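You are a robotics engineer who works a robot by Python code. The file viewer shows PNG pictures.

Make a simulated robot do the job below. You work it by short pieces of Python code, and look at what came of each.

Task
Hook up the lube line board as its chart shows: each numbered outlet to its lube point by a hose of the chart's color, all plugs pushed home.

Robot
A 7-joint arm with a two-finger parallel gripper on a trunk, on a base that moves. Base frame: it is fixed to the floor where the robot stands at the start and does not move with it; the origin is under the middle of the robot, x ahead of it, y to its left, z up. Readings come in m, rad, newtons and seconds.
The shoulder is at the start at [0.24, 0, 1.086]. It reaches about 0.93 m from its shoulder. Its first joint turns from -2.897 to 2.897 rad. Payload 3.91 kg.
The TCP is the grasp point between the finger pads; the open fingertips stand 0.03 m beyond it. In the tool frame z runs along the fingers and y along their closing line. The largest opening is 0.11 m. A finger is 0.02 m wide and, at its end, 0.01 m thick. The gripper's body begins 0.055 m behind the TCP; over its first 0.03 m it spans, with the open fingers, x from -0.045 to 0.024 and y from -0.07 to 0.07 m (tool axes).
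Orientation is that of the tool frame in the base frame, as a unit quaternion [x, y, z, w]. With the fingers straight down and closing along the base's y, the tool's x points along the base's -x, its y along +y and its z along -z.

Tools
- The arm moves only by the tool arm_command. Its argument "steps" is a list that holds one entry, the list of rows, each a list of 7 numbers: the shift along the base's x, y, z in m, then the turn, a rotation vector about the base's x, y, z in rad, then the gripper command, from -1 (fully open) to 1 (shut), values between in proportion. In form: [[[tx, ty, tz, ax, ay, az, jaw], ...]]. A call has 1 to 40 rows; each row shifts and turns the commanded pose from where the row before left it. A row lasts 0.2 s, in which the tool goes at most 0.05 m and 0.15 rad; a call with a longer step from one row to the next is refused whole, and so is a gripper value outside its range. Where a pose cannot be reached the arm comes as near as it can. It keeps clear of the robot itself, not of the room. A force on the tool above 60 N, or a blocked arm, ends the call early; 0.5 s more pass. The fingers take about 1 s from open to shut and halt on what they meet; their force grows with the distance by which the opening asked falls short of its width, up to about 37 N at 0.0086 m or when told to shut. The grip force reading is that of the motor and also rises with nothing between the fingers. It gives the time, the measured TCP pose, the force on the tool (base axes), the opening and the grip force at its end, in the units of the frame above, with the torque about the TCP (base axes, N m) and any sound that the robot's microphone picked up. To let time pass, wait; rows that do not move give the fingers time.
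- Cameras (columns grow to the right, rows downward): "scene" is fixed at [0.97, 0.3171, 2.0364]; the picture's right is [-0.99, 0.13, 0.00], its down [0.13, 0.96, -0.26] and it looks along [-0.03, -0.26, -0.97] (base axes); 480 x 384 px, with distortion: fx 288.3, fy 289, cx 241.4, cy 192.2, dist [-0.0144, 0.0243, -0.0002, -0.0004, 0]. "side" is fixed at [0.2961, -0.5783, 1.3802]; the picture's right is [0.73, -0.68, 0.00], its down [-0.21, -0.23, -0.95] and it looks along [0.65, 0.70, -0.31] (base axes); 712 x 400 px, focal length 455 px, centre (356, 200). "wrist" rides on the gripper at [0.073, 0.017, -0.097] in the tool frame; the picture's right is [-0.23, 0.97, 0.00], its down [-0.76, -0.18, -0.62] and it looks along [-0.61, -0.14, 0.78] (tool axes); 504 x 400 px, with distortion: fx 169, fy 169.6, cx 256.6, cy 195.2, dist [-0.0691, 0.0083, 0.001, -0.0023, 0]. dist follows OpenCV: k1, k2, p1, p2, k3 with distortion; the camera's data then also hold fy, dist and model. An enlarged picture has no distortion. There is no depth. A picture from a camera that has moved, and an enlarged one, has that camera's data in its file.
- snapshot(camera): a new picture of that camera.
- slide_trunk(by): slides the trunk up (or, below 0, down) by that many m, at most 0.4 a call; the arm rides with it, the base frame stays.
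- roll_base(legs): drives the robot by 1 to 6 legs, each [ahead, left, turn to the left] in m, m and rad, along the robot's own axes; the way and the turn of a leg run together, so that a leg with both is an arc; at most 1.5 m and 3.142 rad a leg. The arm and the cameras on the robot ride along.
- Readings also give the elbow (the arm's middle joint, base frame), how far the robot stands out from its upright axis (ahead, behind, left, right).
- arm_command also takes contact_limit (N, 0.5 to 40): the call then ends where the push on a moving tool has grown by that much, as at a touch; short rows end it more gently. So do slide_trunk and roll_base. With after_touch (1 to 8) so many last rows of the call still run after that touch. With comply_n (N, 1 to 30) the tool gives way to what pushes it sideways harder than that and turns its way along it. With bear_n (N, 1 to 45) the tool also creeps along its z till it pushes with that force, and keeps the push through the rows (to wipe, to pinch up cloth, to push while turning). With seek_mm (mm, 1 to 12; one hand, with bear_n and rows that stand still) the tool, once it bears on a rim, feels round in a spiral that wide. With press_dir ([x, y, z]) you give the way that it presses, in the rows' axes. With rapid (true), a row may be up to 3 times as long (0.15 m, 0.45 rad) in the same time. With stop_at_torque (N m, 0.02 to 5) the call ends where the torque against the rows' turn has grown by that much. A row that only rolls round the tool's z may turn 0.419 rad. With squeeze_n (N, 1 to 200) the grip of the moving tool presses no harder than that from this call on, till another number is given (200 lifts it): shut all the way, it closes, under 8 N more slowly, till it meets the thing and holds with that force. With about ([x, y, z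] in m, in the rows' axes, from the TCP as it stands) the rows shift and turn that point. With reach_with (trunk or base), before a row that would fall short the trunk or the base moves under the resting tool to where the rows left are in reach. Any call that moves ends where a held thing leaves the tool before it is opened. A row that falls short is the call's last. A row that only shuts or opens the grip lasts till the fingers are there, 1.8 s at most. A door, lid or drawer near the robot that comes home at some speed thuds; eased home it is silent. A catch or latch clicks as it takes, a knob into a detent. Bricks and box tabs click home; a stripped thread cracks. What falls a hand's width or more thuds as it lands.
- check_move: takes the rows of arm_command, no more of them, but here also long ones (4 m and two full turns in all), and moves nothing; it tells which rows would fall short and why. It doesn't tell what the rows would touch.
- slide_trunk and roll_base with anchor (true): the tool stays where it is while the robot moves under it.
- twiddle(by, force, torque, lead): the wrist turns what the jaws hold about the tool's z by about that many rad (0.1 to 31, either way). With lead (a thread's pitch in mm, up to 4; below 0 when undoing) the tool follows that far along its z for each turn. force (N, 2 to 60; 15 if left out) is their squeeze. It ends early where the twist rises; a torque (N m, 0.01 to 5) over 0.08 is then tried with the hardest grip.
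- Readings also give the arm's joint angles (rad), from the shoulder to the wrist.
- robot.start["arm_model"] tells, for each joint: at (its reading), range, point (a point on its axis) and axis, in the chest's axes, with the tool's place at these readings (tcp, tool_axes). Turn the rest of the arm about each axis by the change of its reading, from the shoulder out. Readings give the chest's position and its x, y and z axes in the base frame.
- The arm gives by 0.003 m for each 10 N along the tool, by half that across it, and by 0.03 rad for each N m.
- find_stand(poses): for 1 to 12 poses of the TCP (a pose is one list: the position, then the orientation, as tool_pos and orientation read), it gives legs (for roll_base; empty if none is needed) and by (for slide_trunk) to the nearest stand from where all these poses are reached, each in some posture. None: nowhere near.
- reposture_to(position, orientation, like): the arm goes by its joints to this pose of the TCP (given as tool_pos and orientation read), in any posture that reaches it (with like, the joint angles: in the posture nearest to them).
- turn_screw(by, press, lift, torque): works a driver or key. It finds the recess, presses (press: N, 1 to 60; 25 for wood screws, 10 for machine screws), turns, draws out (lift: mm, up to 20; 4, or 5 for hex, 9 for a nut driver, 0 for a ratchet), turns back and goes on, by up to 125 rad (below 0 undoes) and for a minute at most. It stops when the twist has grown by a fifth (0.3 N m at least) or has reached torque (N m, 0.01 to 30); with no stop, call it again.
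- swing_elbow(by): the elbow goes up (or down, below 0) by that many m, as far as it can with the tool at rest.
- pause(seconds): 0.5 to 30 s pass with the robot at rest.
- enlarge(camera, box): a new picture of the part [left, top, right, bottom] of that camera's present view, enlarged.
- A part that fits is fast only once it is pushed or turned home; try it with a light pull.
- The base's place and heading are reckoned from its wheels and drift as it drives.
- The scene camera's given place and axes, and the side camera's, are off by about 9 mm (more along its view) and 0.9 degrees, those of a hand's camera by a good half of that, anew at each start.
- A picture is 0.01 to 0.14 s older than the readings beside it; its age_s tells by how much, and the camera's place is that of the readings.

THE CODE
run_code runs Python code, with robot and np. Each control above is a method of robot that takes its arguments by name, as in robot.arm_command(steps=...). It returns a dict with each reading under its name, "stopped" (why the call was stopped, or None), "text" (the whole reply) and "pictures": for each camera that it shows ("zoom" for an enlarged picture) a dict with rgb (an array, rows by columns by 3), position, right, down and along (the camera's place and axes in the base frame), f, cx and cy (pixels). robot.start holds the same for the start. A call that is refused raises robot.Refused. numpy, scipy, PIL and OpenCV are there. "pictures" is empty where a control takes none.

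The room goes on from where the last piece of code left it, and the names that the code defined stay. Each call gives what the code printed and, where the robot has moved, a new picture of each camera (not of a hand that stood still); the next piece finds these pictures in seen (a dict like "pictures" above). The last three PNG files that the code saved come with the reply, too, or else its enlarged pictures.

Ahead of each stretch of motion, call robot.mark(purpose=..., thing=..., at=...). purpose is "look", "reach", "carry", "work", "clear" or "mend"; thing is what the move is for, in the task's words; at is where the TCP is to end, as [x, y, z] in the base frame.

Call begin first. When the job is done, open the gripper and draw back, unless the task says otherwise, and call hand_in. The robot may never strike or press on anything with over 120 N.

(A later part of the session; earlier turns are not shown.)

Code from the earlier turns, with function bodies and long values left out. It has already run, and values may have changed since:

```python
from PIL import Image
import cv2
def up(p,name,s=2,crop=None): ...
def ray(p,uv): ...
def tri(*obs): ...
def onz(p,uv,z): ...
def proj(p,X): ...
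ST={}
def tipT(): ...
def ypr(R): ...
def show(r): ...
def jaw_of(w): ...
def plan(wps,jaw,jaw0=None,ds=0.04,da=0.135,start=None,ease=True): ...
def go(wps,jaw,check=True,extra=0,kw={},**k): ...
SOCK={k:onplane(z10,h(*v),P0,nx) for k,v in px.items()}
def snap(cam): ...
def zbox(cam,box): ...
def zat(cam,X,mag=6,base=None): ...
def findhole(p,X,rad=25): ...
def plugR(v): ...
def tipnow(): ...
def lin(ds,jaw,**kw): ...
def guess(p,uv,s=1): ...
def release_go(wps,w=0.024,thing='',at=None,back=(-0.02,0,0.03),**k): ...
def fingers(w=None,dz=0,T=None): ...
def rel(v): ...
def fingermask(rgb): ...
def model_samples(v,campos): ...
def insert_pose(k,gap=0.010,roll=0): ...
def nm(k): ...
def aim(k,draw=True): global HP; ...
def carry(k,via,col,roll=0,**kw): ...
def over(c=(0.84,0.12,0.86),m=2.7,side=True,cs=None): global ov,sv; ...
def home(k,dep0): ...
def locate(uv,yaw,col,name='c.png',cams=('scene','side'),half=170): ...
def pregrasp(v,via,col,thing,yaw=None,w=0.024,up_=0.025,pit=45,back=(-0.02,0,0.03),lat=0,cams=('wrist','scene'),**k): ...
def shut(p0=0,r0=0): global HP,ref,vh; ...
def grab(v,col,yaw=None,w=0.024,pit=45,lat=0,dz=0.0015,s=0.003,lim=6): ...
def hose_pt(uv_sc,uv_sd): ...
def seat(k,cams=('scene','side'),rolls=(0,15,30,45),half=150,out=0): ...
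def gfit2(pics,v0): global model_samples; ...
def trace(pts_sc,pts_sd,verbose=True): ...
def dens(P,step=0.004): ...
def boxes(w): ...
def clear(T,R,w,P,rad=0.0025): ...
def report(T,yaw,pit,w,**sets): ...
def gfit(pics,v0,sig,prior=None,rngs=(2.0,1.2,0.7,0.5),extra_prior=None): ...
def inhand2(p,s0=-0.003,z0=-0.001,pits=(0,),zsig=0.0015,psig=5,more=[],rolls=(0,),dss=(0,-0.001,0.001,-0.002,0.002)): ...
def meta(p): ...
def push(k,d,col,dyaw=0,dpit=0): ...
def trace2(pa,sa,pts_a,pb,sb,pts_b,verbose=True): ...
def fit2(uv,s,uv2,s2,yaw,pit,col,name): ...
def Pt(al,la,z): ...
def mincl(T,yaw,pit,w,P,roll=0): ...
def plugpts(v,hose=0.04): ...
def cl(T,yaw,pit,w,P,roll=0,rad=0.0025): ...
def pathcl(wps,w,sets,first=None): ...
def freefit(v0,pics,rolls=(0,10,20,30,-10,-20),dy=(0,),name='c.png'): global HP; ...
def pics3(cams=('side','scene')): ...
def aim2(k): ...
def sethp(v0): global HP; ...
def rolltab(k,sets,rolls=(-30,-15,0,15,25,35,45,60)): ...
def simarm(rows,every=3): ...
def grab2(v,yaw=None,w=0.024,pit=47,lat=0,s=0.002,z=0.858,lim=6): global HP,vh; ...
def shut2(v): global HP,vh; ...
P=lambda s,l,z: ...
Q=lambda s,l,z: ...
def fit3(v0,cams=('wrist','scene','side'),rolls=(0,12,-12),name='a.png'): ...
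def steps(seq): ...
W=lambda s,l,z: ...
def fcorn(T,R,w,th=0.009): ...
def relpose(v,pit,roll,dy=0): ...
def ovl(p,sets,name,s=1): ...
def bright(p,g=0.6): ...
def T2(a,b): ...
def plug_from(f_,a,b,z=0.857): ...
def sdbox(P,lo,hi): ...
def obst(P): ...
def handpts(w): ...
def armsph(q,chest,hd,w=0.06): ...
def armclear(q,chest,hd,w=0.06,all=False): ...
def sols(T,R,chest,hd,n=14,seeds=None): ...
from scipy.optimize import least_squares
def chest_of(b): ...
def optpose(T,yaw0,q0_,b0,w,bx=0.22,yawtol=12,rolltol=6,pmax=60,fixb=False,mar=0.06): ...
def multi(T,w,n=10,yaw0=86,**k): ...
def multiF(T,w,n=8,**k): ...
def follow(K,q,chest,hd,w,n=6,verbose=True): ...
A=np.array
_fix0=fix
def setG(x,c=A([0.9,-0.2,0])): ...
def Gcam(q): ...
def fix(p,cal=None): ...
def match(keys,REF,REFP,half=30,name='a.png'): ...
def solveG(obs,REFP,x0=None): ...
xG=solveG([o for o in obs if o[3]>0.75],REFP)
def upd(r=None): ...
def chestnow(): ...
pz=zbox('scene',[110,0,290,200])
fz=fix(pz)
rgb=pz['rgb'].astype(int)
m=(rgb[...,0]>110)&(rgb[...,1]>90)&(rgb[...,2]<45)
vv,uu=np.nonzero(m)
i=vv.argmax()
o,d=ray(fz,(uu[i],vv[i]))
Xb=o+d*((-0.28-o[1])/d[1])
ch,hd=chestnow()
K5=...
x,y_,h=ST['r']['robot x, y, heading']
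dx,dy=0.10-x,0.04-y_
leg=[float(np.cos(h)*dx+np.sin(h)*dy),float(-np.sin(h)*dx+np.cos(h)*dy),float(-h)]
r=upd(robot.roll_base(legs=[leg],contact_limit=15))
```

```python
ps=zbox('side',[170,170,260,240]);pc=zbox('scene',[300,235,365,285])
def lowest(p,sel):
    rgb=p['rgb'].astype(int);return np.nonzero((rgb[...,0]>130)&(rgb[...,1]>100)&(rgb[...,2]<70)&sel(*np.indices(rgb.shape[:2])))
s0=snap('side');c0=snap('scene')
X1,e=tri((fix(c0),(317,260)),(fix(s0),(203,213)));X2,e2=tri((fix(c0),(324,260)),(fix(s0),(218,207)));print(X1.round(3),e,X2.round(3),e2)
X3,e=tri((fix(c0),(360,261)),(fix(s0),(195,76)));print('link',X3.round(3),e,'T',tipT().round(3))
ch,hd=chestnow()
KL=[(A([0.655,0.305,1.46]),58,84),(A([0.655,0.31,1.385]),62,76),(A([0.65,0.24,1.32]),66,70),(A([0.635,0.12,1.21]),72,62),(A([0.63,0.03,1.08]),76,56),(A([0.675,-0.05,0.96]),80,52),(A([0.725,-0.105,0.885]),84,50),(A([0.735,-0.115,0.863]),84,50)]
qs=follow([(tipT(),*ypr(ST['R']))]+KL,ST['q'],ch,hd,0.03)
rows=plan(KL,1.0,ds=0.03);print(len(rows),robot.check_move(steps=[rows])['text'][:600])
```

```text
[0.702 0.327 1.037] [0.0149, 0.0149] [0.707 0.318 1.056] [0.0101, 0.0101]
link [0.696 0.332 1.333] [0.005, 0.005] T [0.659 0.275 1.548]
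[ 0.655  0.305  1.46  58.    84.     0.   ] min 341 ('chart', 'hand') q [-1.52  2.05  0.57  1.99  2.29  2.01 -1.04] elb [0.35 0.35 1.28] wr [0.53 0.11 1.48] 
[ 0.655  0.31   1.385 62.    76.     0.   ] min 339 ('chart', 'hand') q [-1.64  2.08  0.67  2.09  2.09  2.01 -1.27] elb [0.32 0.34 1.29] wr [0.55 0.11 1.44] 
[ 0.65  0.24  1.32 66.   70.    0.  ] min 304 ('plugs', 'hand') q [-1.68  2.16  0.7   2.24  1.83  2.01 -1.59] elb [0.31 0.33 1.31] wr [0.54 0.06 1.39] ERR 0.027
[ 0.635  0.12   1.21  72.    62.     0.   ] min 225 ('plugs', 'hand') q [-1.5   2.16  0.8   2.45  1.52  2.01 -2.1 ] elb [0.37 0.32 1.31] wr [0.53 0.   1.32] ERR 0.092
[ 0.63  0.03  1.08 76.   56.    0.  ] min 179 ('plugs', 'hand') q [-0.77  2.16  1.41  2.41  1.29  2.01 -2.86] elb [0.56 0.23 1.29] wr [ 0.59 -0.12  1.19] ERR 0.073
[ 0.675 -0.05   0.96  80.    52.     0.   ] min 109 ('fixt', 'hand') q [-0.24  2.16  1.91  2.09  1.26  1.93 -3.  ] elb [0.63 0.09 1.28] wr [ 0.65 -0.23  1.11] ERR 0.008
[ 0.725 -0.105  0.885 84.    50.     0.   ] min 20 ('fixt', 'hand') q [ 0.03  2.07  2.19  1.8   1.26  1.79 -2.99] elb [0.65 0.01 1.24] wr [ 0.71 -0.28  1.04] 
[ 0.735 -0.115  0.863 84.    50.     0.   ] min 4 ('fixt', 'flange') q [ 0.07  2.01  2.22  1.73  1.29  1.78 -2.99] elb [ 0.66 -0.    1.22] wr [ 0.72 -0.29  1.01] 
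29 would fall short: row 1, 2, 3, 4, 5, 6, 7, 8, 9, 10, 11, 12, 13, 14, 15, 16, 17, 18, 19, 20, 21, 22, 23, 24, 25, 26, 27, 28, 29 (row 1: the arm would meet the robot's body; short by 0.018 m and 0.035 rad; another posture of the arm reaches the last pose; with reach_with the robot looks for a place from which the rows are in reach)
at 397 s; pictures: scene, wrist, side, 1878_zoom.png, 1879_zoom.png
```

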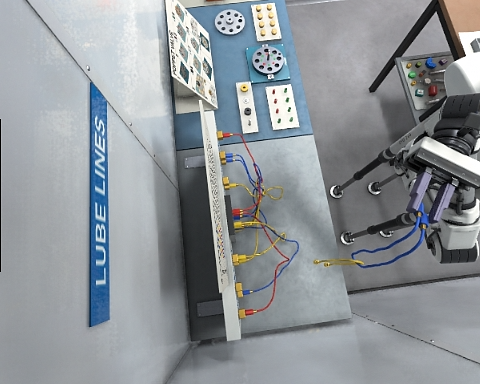

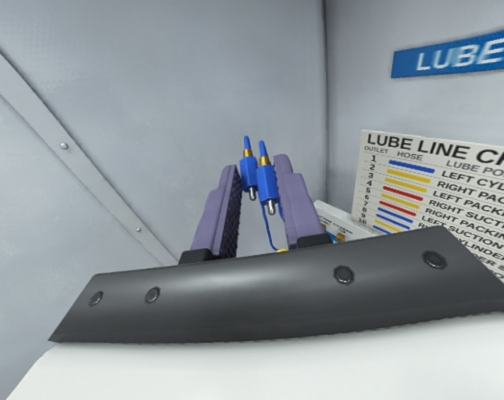

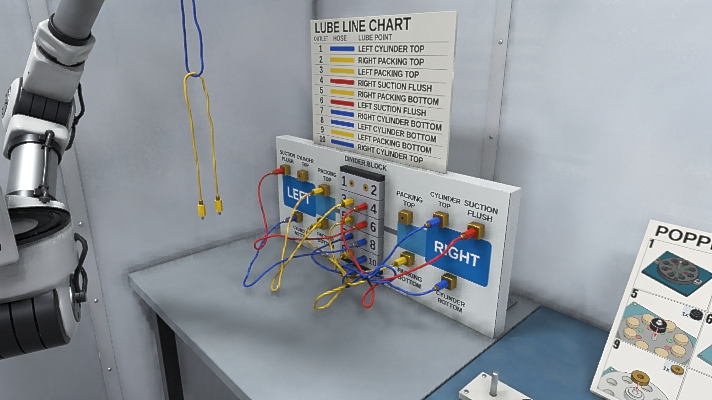

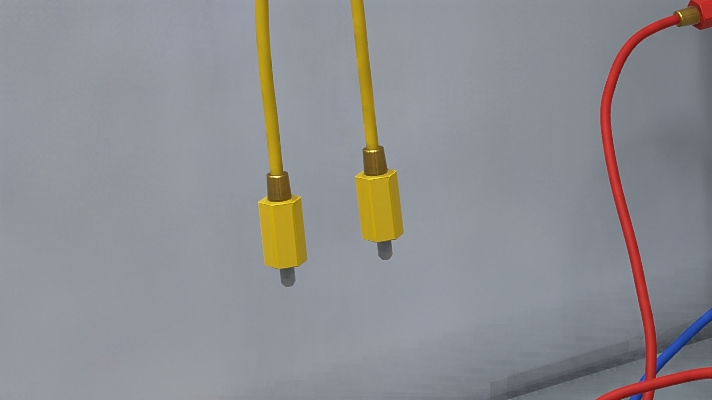

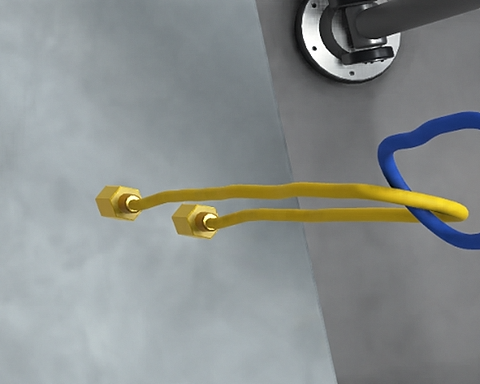

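```python
KT=[(A([0.71,0.21,1.55]),25,90),(A([0.75,0.08,1.55]),-15,88),(A([0.74,-0.04,1.53]),-55,82),(A([0.72,-0.09,1.47]),-80,75),(A([0.715,-0.095,1.405]),-88,70)]
KL=[(A([0.712,-0.075,1.365]),-90,68),(A([0.70,-0.01,1.305]),-90,64),(A([0.68,0.085,1.205]),-90,58),(A([0.662,0.165,1.09]),-88,52),(A([0.66,0.235,0.97]),-86,47),(A([0.664,0.275,0.89]),-85,44),(A([0.666,0.283,0.868]),-85,44)]
qs=follow([(tipT(),*ypr(ST['R']))]+KT+KL,ST['q'],ch,hd,0.03)
rows=plan(KT+KL,1.0,ds=0.048,da=0.145,ease=False);print(len(rows),robot.check_move(steps=[rows])['text'][:600])
c0=fix(snap('scene'));print('table left edge',onz(c0,(350,318),0.85).round(3),onz(c0,(245,335),0.85).round(3))
```

```text
[ 0.71  0.21  1.55 25.   90.    0.  ] min 309 ('chart', 'hand') q [-1.09  1.97  0.32  1.82  2.35  1.84 -0.67] elb [0.48 0.32 1.26] wr [0.5  0.11 1.55] 
[  0.75   0.08   1.55 -15.    88.     0.  ] min 255 ('plugs', 'elbow') q [-0.8   1.87  0.2   1.73  2.02  1.64 -0.5 ] elb [0.56 0.28 1.23] wr [0.52 0.14 1.56] 
[  0.74  -0.04   1.53 -55.    82.     0.  ] min 196 ('plugs', 'elbow') q [-0.52  1.81  0.12  1.56  1.61  1.6  -0.23] elb [0.62 0.21 1.21] wr [0.61 0.15 1.56] 
[  0.72  -0.09   1.47 -80.    75.     0.  ] min 153 ('plugs', 'elbow') q [-0.36  1.71  0.11  1.5   1.35  1.71 -0.04] elb [0.65 0.17 1.17] wr [0.68 0.13 1.53] 
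[  0.715  -0.095   1.405 -88.     70.      0.   ] min 126 ('plugs', 'elbow') q [-0.33  1.59  0.13  1.58  1.26  1.79  0.02] elb [0.67 0.16 1.13] wr [0.71 0.13 1.49] 
[  0.712  -0.075   1.365 -90.     68.      0.   ] min 118 ('plugs', 'elbow') q [-0.36  1.5   0.12  1.65  1.22  1.84  0.04] elb [0.66 0.17 1.1 ] wr [0.71 0.14 1.45] 
[  0.7    -0.01    1.305 -90.     64.      0.   ] min 118 ('plugs', 'elbow') q [-0.46  1.37  0.08  1.74  1.13  1.97  0.07] elb [0.65 0.2  1.05] wr [0.7  0.2  1.41] 
[  0.68    0.085   1.205 -90.     58.      0.   ] min 133 ('plugs', 'elbow') q [-0.83  1.2   0.27  1.84  0.95  2.01  0.29] elb [0.56 0.3  0.99] wr [0.68 0.28 1.33] 
[  0.662   0.165   1.09  -88.     52.      0.   ] min 152 ('plugs', 'hand') q [-1.26  1.08  0.63  1.9   0.94  2.01  0.65] elb [0.44 0.35 0.94] wr [0.66 0.35 1.23] 
[  0.66    0.235   0.97  -86.     47.      0.   ] min 140 ('plugs', 'hand') q [-1.53  1.02  0.94  1.85  1.12  2.01  1.03] elb [0.36 0.36 0.92] wr [0.65 0.41 1.13] 
[  0.664   0.275   0.89  -85.     44.      0.   ] min 137 ('plugs', 'hand') q [-1.61  0.96  1.06  1.76  1.3   2.01  1.25] elb [0.34 0.35 0.9 ] wr [0.65 0.44 1.06] 
[  0.666   0.283   0.868 -85.     44.      0.   ] min 135 ('plugs', 'hand') q [-1.61  0.94  1.09  1.73  1.34  2.    1.31] elb [0.34 0.34 0.89] wr [0.65 0.45 1.04] 
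33 every row is in reach
table left edge [0.582 0.548 0.85 ] [0.988 0.558 0.85 ]
at 399 s; pictures: scene, wrist, side
```

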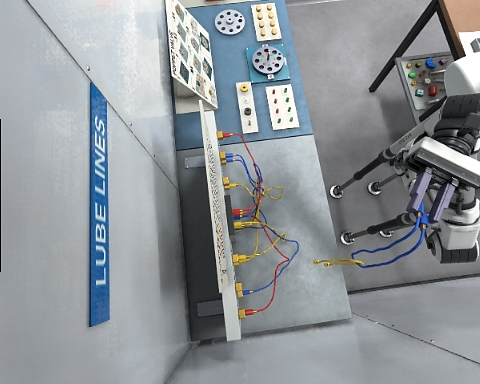

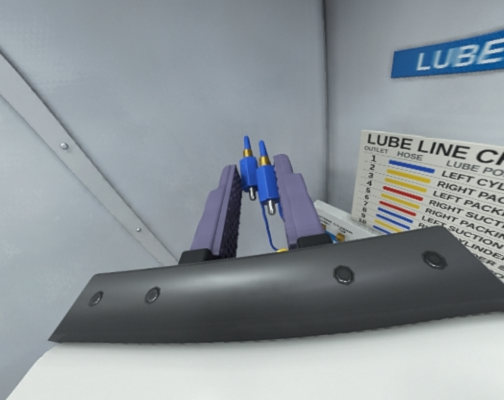

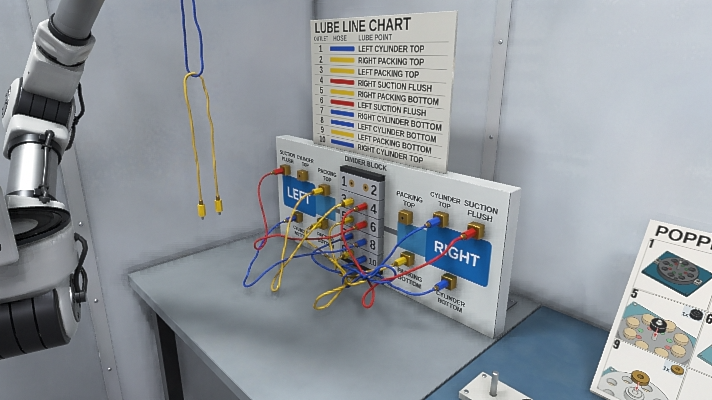

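```python
r=go(KT,1.0,ds=0.02,da=0.09)
up(zbox('side',[230,100,530,400]),'b.png',2.4);up(zbox('scene',[250,90,390,202]),'a.png',2)
```

```text
t 407.2 stop None | T [ 0.7123 -0.0972  1.4052] ypr [-88.   70.   -0.2] F [0.1, 0.2, -0.6] M [0.08, -0.04, -0.01] w 0.0267 gf 18.8
   q [-0.417, 1.604, 0.222, 1.581, 1.176, 1.698, 0.044] elbow [0.6578, 0.1839, 1.1362] chest [0.229, 0.0375, 1.0886] []
at 408 s; pictures: scene, wrist, side, b.png, a.png
```

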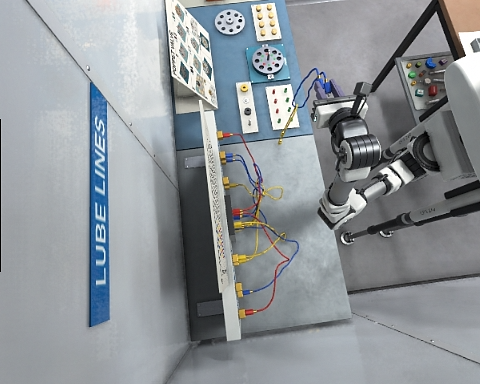

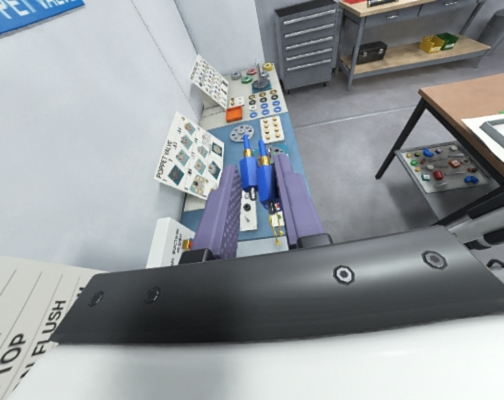

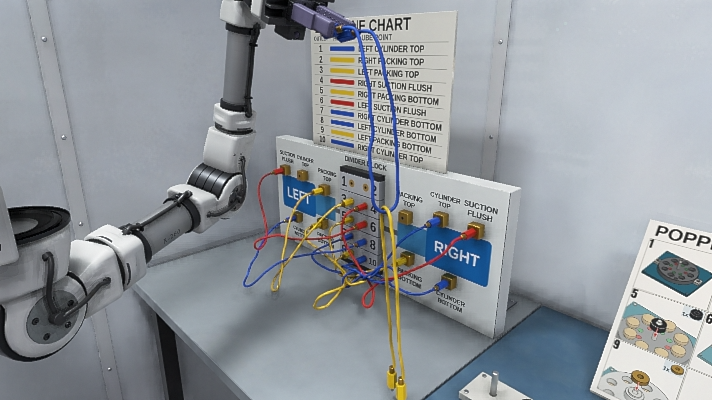

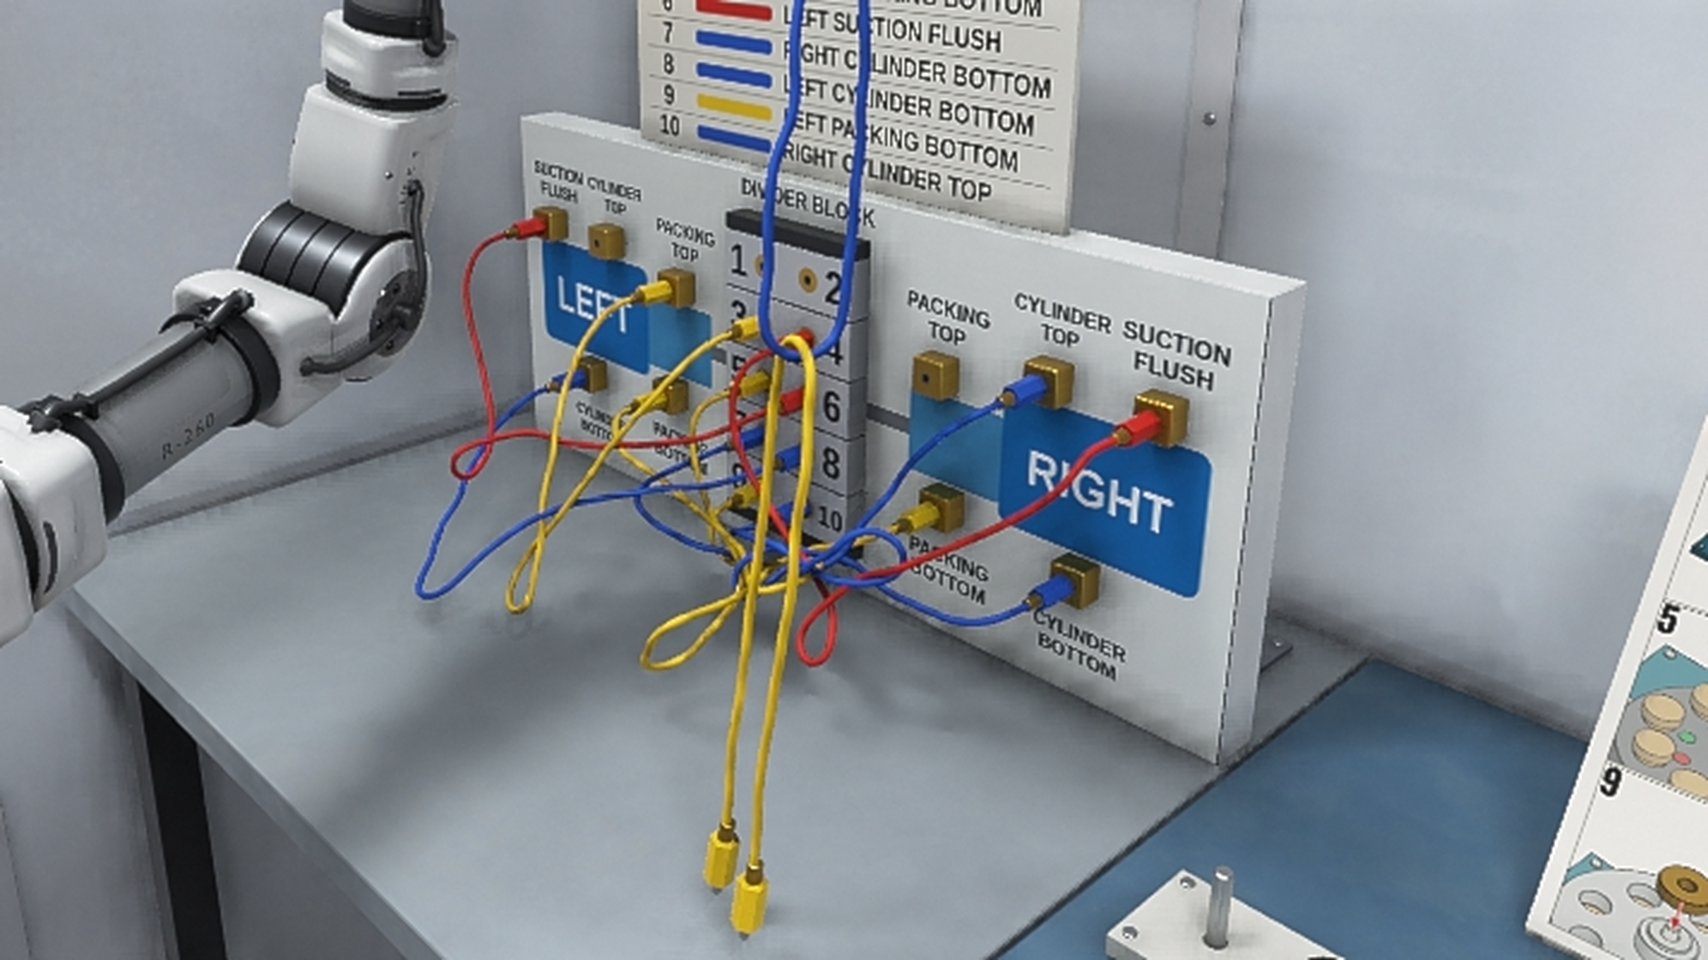

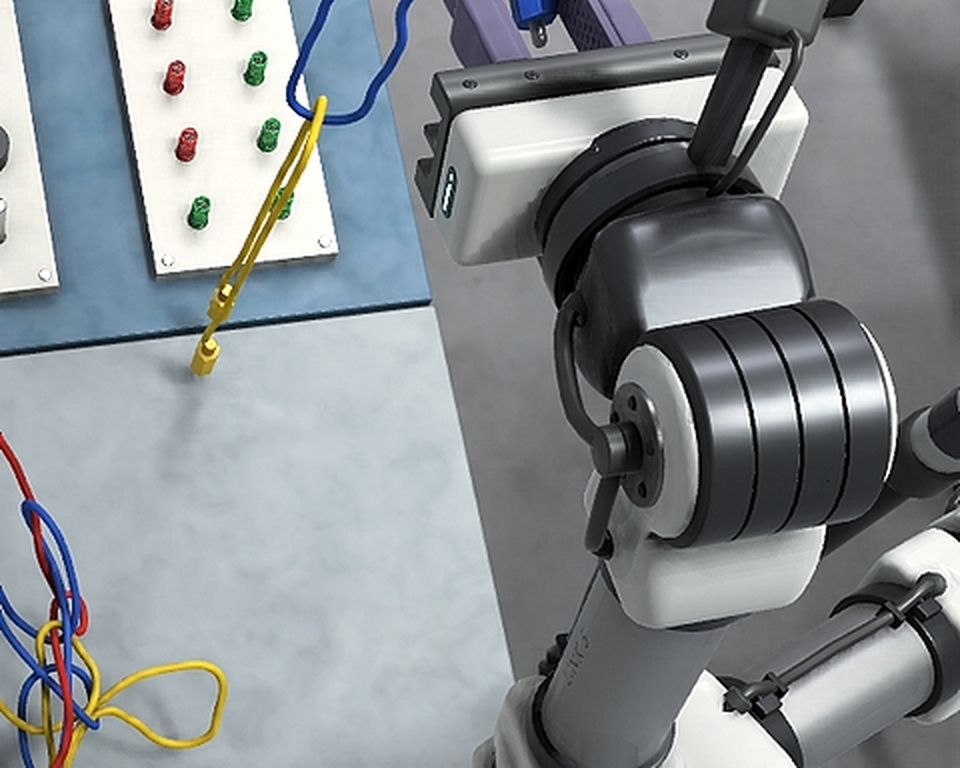

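```python
ps=zbox('side',[230,100,530,400]);pc=zbox('scene',[250,90,390,202])
for a_,b_ in(((204,358),(721,860)),((221,303),(749,905))):
    X,e=tri((fix(pc),A(a_)/2),(fix(ps),A(b_)/2.4));print(X.round(3),e)
X,e=tri((fix(pc),A((320,112))/2),(fix(ps),A((795,350))/2.4));print('link',X.round(3),e)
Image.fromarray(np.hstack([cv2.resize(ps['rgb'],(684,384)),pc['rgb']])).save('a.png')
```

```text
[ 0.716 -0.15   0.909] [0.0405, 0.0405]
[ 0.702 -0.184  0.911] [0.0391, 0.0391]
link [ 0.714 -0.167  1.178] [0.0168, 0.0168]
at 410 s; pictures: a.png
```

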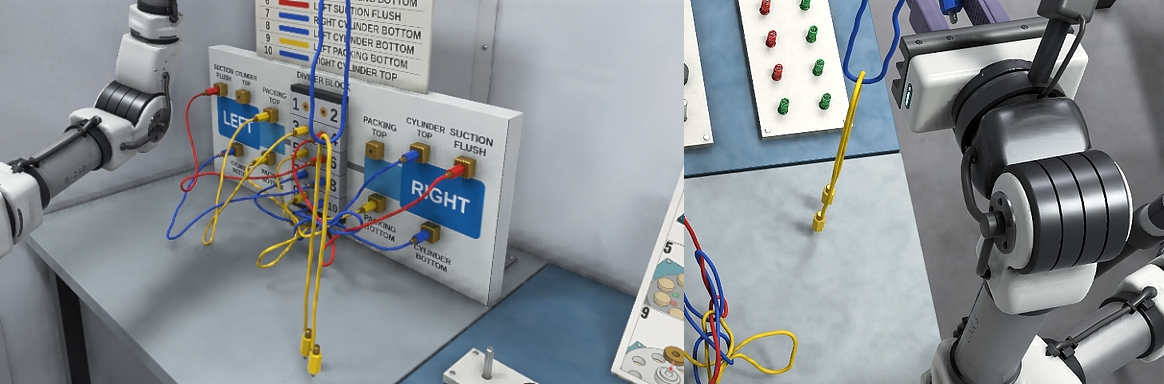

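```python
KL=[(A([0.728,-0.078,1.375]),-88,69),(A([0.715,-0.015,1.33]),-88,66),(A([0.685,0.075,1.245]),-88,60),(A([0.665,0.15,1.135]),-88,54)]
r=go(KL,1.0,ds=0.018,da=0.09)
up(zbox('side',[150,100,530,400]),'b.png',2.4);up(zbox('scene',[240,130,380,242]),'a.png',2)
```

```text
t 416.9 stop None | T [0.6635 0.1526 1.1348] ypr [-87.9  54.1   0.1] F [0.1, 0.8, -0.7] M [0.04, -0.02, 0.03] w 0.0267 gf 18.2
   q [-1.398, 1.307, 0.81, 1.869, 0.752, 1.796, 0.744] elbow [0.4083, 0.3838, 1.0211] chest [0.2298, 0.0368, 1.0901] []
at 418 s; pictures: scene, wrist, side, b.png, a.png
```

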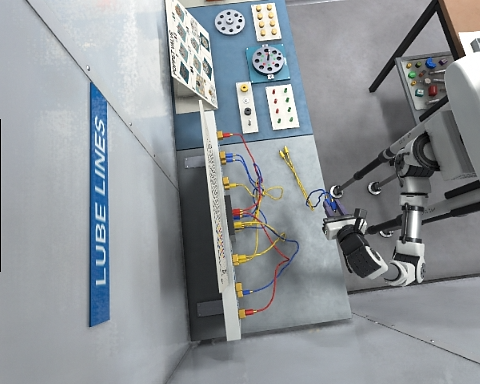

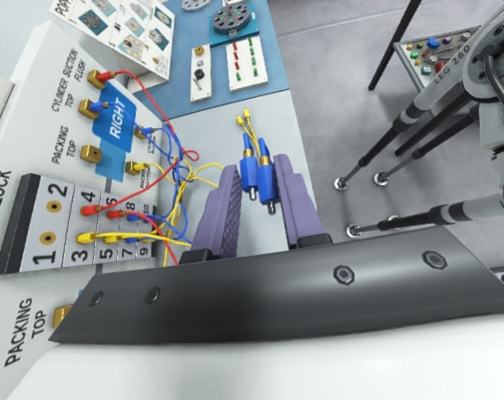

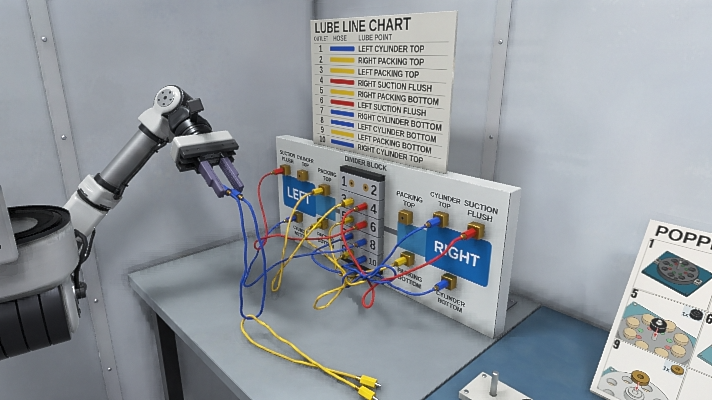

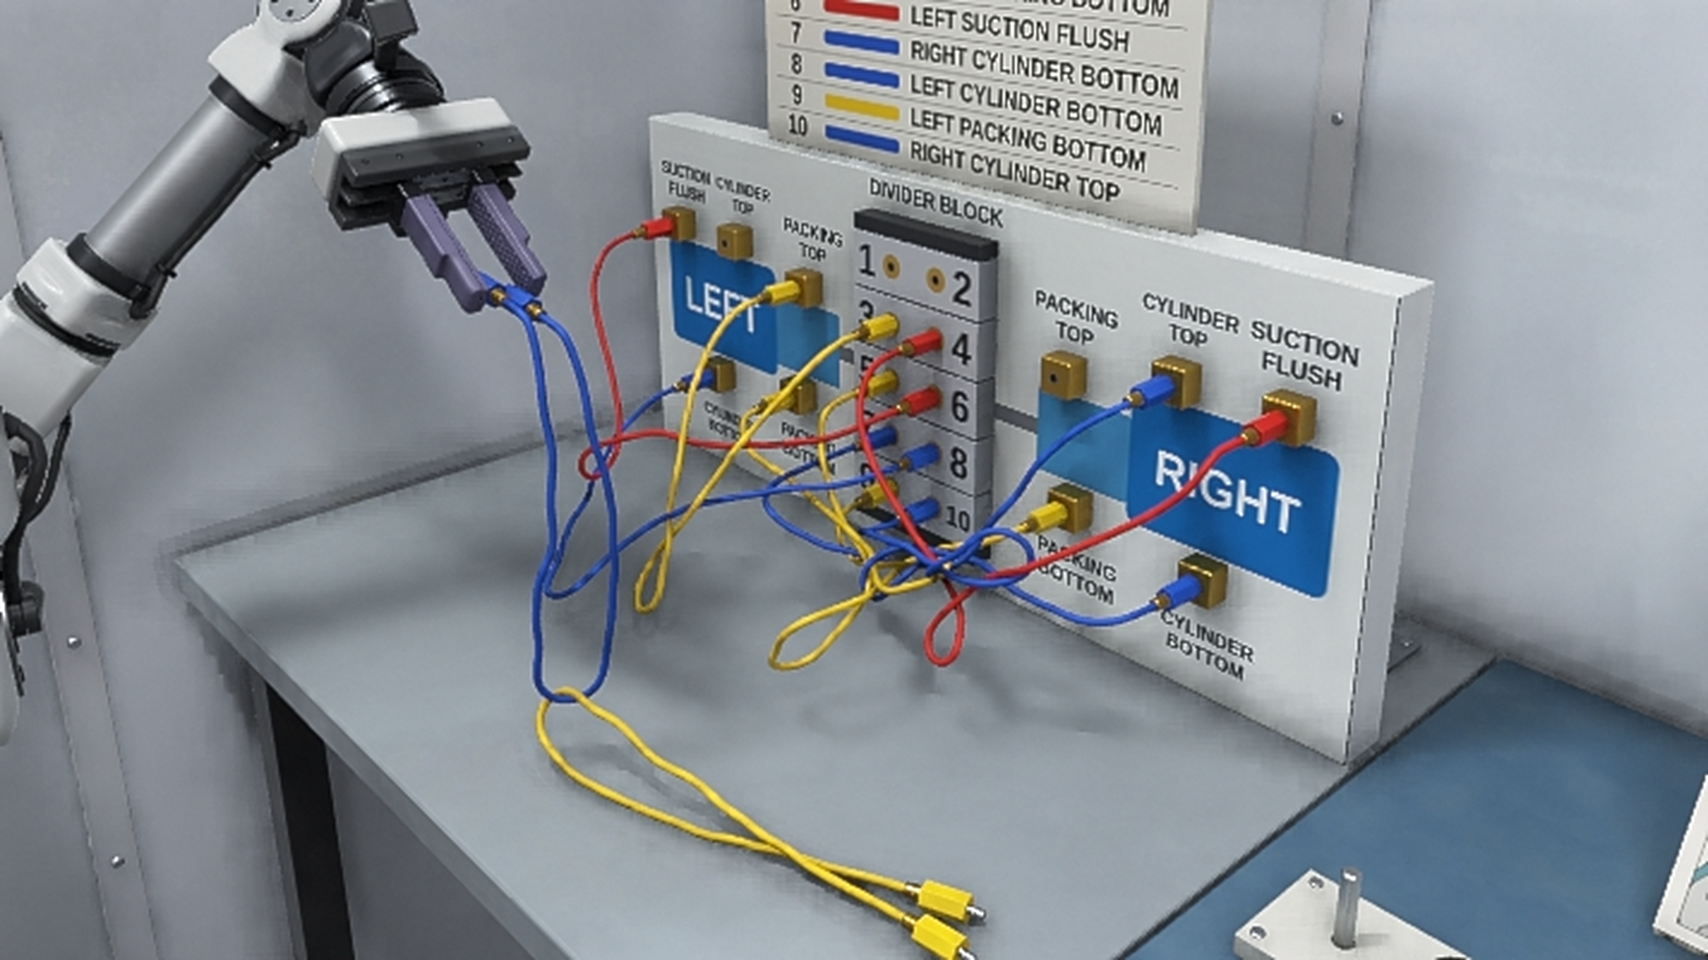

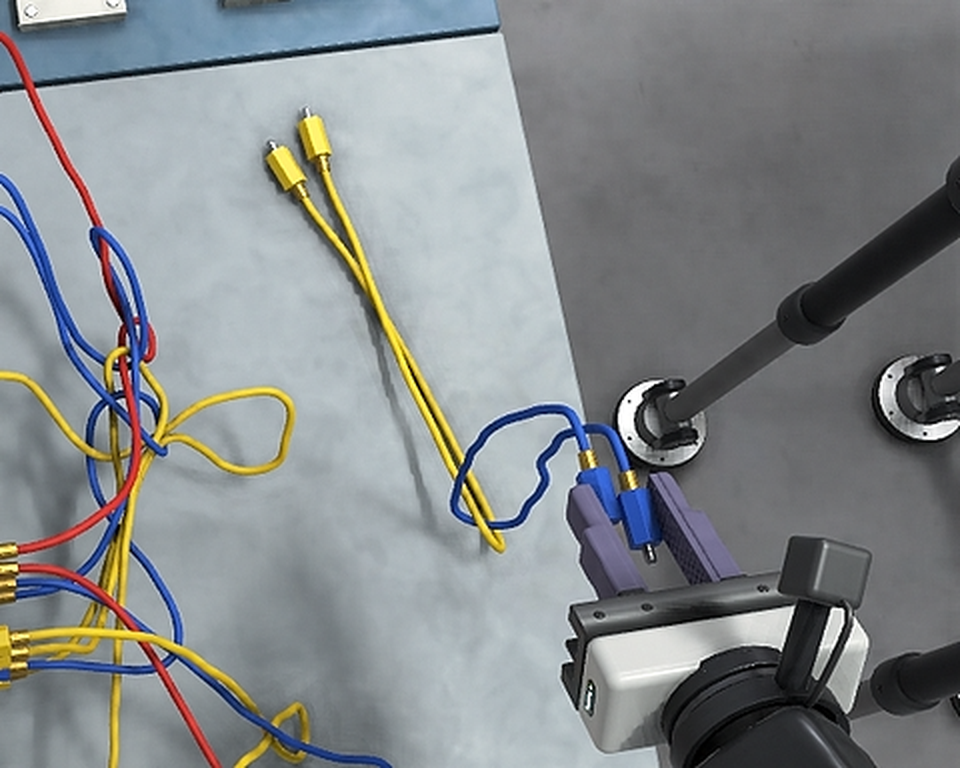

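```python
obs=[];ims=[];RP_={k:SOCK[k] for k in('1','2','RPT')}
for k in RP_:
    p=zat('wrist',SOCK[k]);q=fix(p);u0=proj(q,SOCK[k])[0];im=p['rgb'].copy()
    g=cv2.GaussianBlur(cv2.cvtColor(p['rgb'],cv2.COLOR_RGB2GRAY),(0,0),2).astype(float)
    cv2.drawMarker(im,(int(u0[0]),int(u0[1])),(255,0,255),0,14,1);ims.append(im);obs.append((k,p,u0))
    print(k,u0.round(1),findhole(p,SOCK[k],45))
Image.fromarray(np.hstack(ims)).save('a.png')
```

```text
1 [258.1 192.1] (np.float64(18.368838686345), array([265.3237, 209.0163]), np.float64(0.8225429077352425))
2 [260.1 197.3] (np.float64(17.055013159731963), array([267.7813, 212.5295]), np.float64(0.8369800926764491))
RPT [264.5 205.5] (np.float64(14.32227311023698), array([272.901 , 217.2141]), np.float64(0.7589169141496332))
at 420 s; pictures: a.png
```

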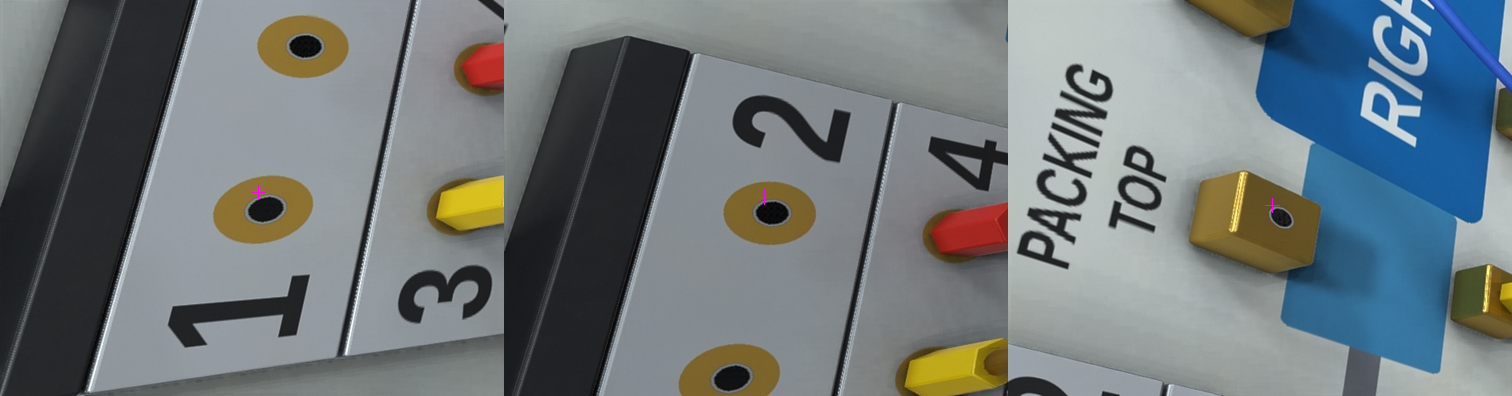

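```python
ob=[(k,_fix0(p),findhole(p,SOCK[k],45)[1],1) for k,p,u0 in obs]
xG0=xG.copy()
def res(x):
    setG(x);return np.concatenate([proj(Gcam(q),SOCK[k])[0]-u for k,q,u,m in ob]+[[x[3]/0.0005,x[2]/0.004]])
o=least_squares(res,xG0,x_scale=[0.001,0.001,0.003,0.001]);xG=o.x;print(xG.round(4),res(xG).round(1));upd()
KB=[(A([0.665,0.215,1.04]),-88,50),(A([0.668,0.275,0.94]),-90,46),(A([0.670,0.298,0.885]),-92,45),(A([0.670,0.30,0.868]),-92,45)]
ch,hd=chestnow();qs=follow([(tipT(),*ypr(ST['R']))]+KB,ST['q'],ch,hd,0.03)
S=armsph(qs[-1],ch,hd,0.03)[0];print('max y',(S[:,1]+S[:,3]).max())
r=go(KB,1.0,ds=0.018,da=0.09)
up(zbox('side',[150,180,450,400]),'b.png',2.4);up(zbox('scene',[230,130,380,290]),'a.png',2.4)
```

```text
[ 0.0001 -0.0003  0.0032  0.    ] [ 0.4  0.2  0.1  0.2 -0.7 -0.6  0.   0.8]
[  0.665   0.215   1.04  -88.     50.      0.   ] min 136 ('plugs', 'hand') q [-1.5   1.16  0.91  1.82  0.93  1.95  0.96] elb [0.38 0.37 0.97] wr [0.66 0.39 1.19] 
[  0.668   0.275   0.94  -90.     46.      0.   ] min 129 ('plugs', 'hand') q [-1.57  1.11  1.07  1.69  1.13  2.01  1.28] elb [0.35 0.37 0.94] wr [0.67 0.44 1.1 ] 
[  0.67    0.298   0.885 -92.     45.      0.   ] min 123 ('plugs', 'hand') q [-1.59  1.08  1.16  1.6   1.23  2.01  1.46] elb [0.35 0.36 0.93] wr [0.68 0.46 1.05] 
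[  0.67    0.3     0.868 -92.     45.      0.   ] min 123 ('plugs', 'hand') q [-1.59  1.06  1.18  1.59  1.26  2.    1.49] elb [0.35 0.36 0.93] wr [0.68 0.47 1.03] 
max y 0.5305360704234919
t 425.8 stop None | T [0.6703 0.3002 0.8677] ypr [-91.9  45.1   0.1] F [-0.2, 0.4, 0.1] M [-0.05, 0.01, -0.02] w 0.0267 gf 18.2
   q [-1.662, 1.349, 1.489, 1.585, 1.005, 1.737, 1.621] elbow [0.3251, 0.3932, 1.0108] chest [0.2294, 0.0371, 1.089] []
at 427 s; pictures: scene, wrist, side, b.png, a.png
```

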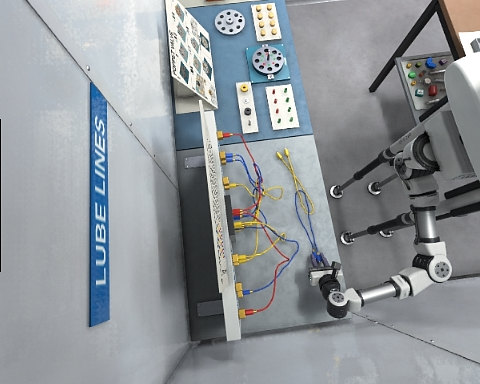

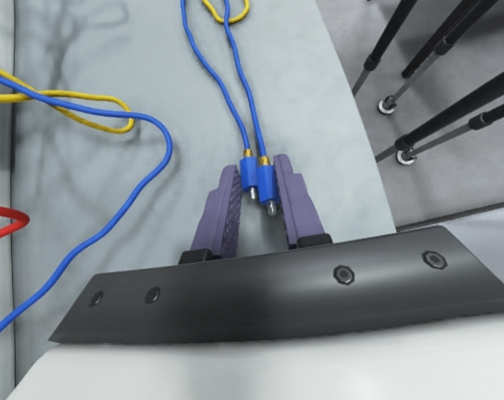

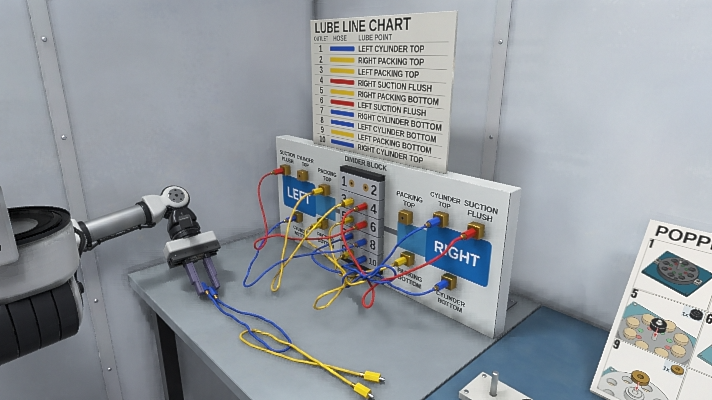

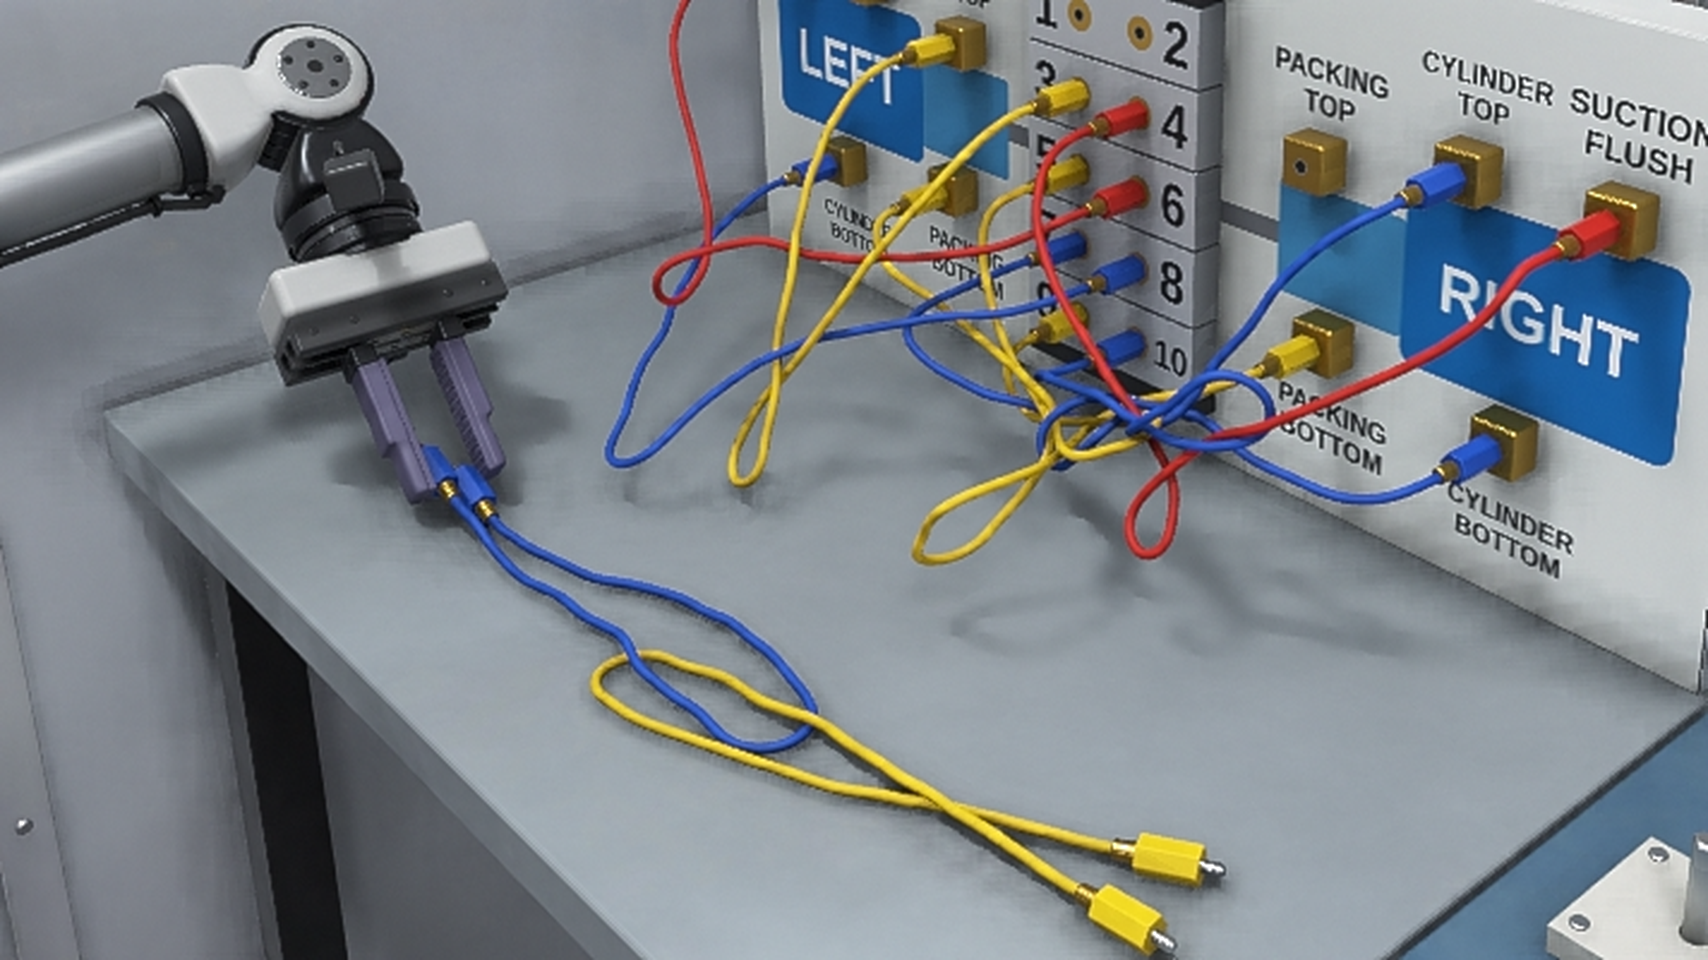

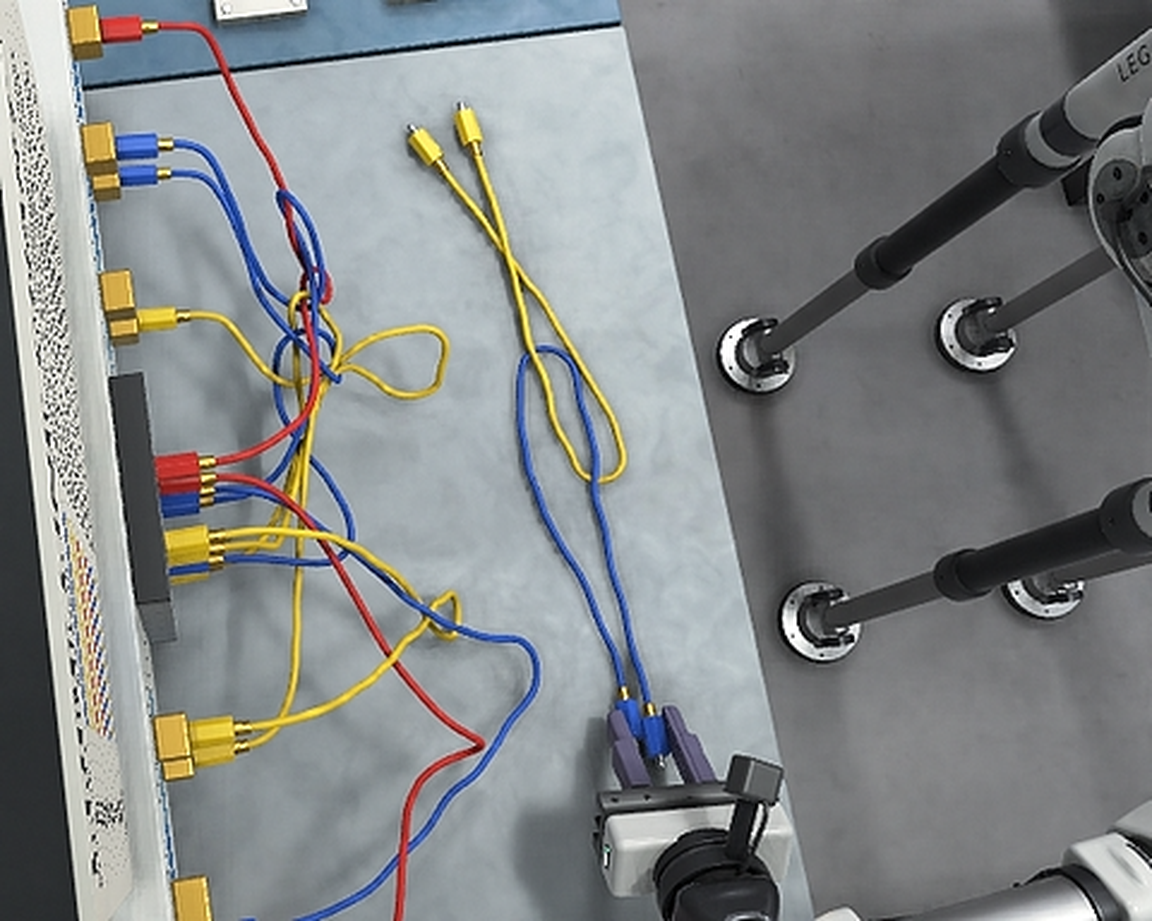

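```python
robot.mark(purpose='clear',thing='blue hose laid on the table',at=list(ST['p']))
r=upd(robot.arm_command(steps=[[[0,0,0,0,0,0,jaw_of(0.062)]]],squeeze_n=200));show(r)
up(zbox('wrist',[170,100,350,240]),'a.png',2)
pz=zat('side',tipT());up(pz,'b.png',2)
```

```text
t 427.6 stop None | T [0.6703 0.3    0.8675] ypr [-91.9  45.    0.1] F [0.6, -0.1, 0.1] M [-0.01, -0.02, 0.0] w 0.0626 gf 0.1
   q [-1.662, 1.349, 1.489, 1.585, 1.005, 1.737, 1.621] elbow [0.3251, 0.3932, 1.0108] chest [0.2295, 0.0371, 1.0889] []
at 428 s; pictures: scene, wrist, side, a.png, b.png
```

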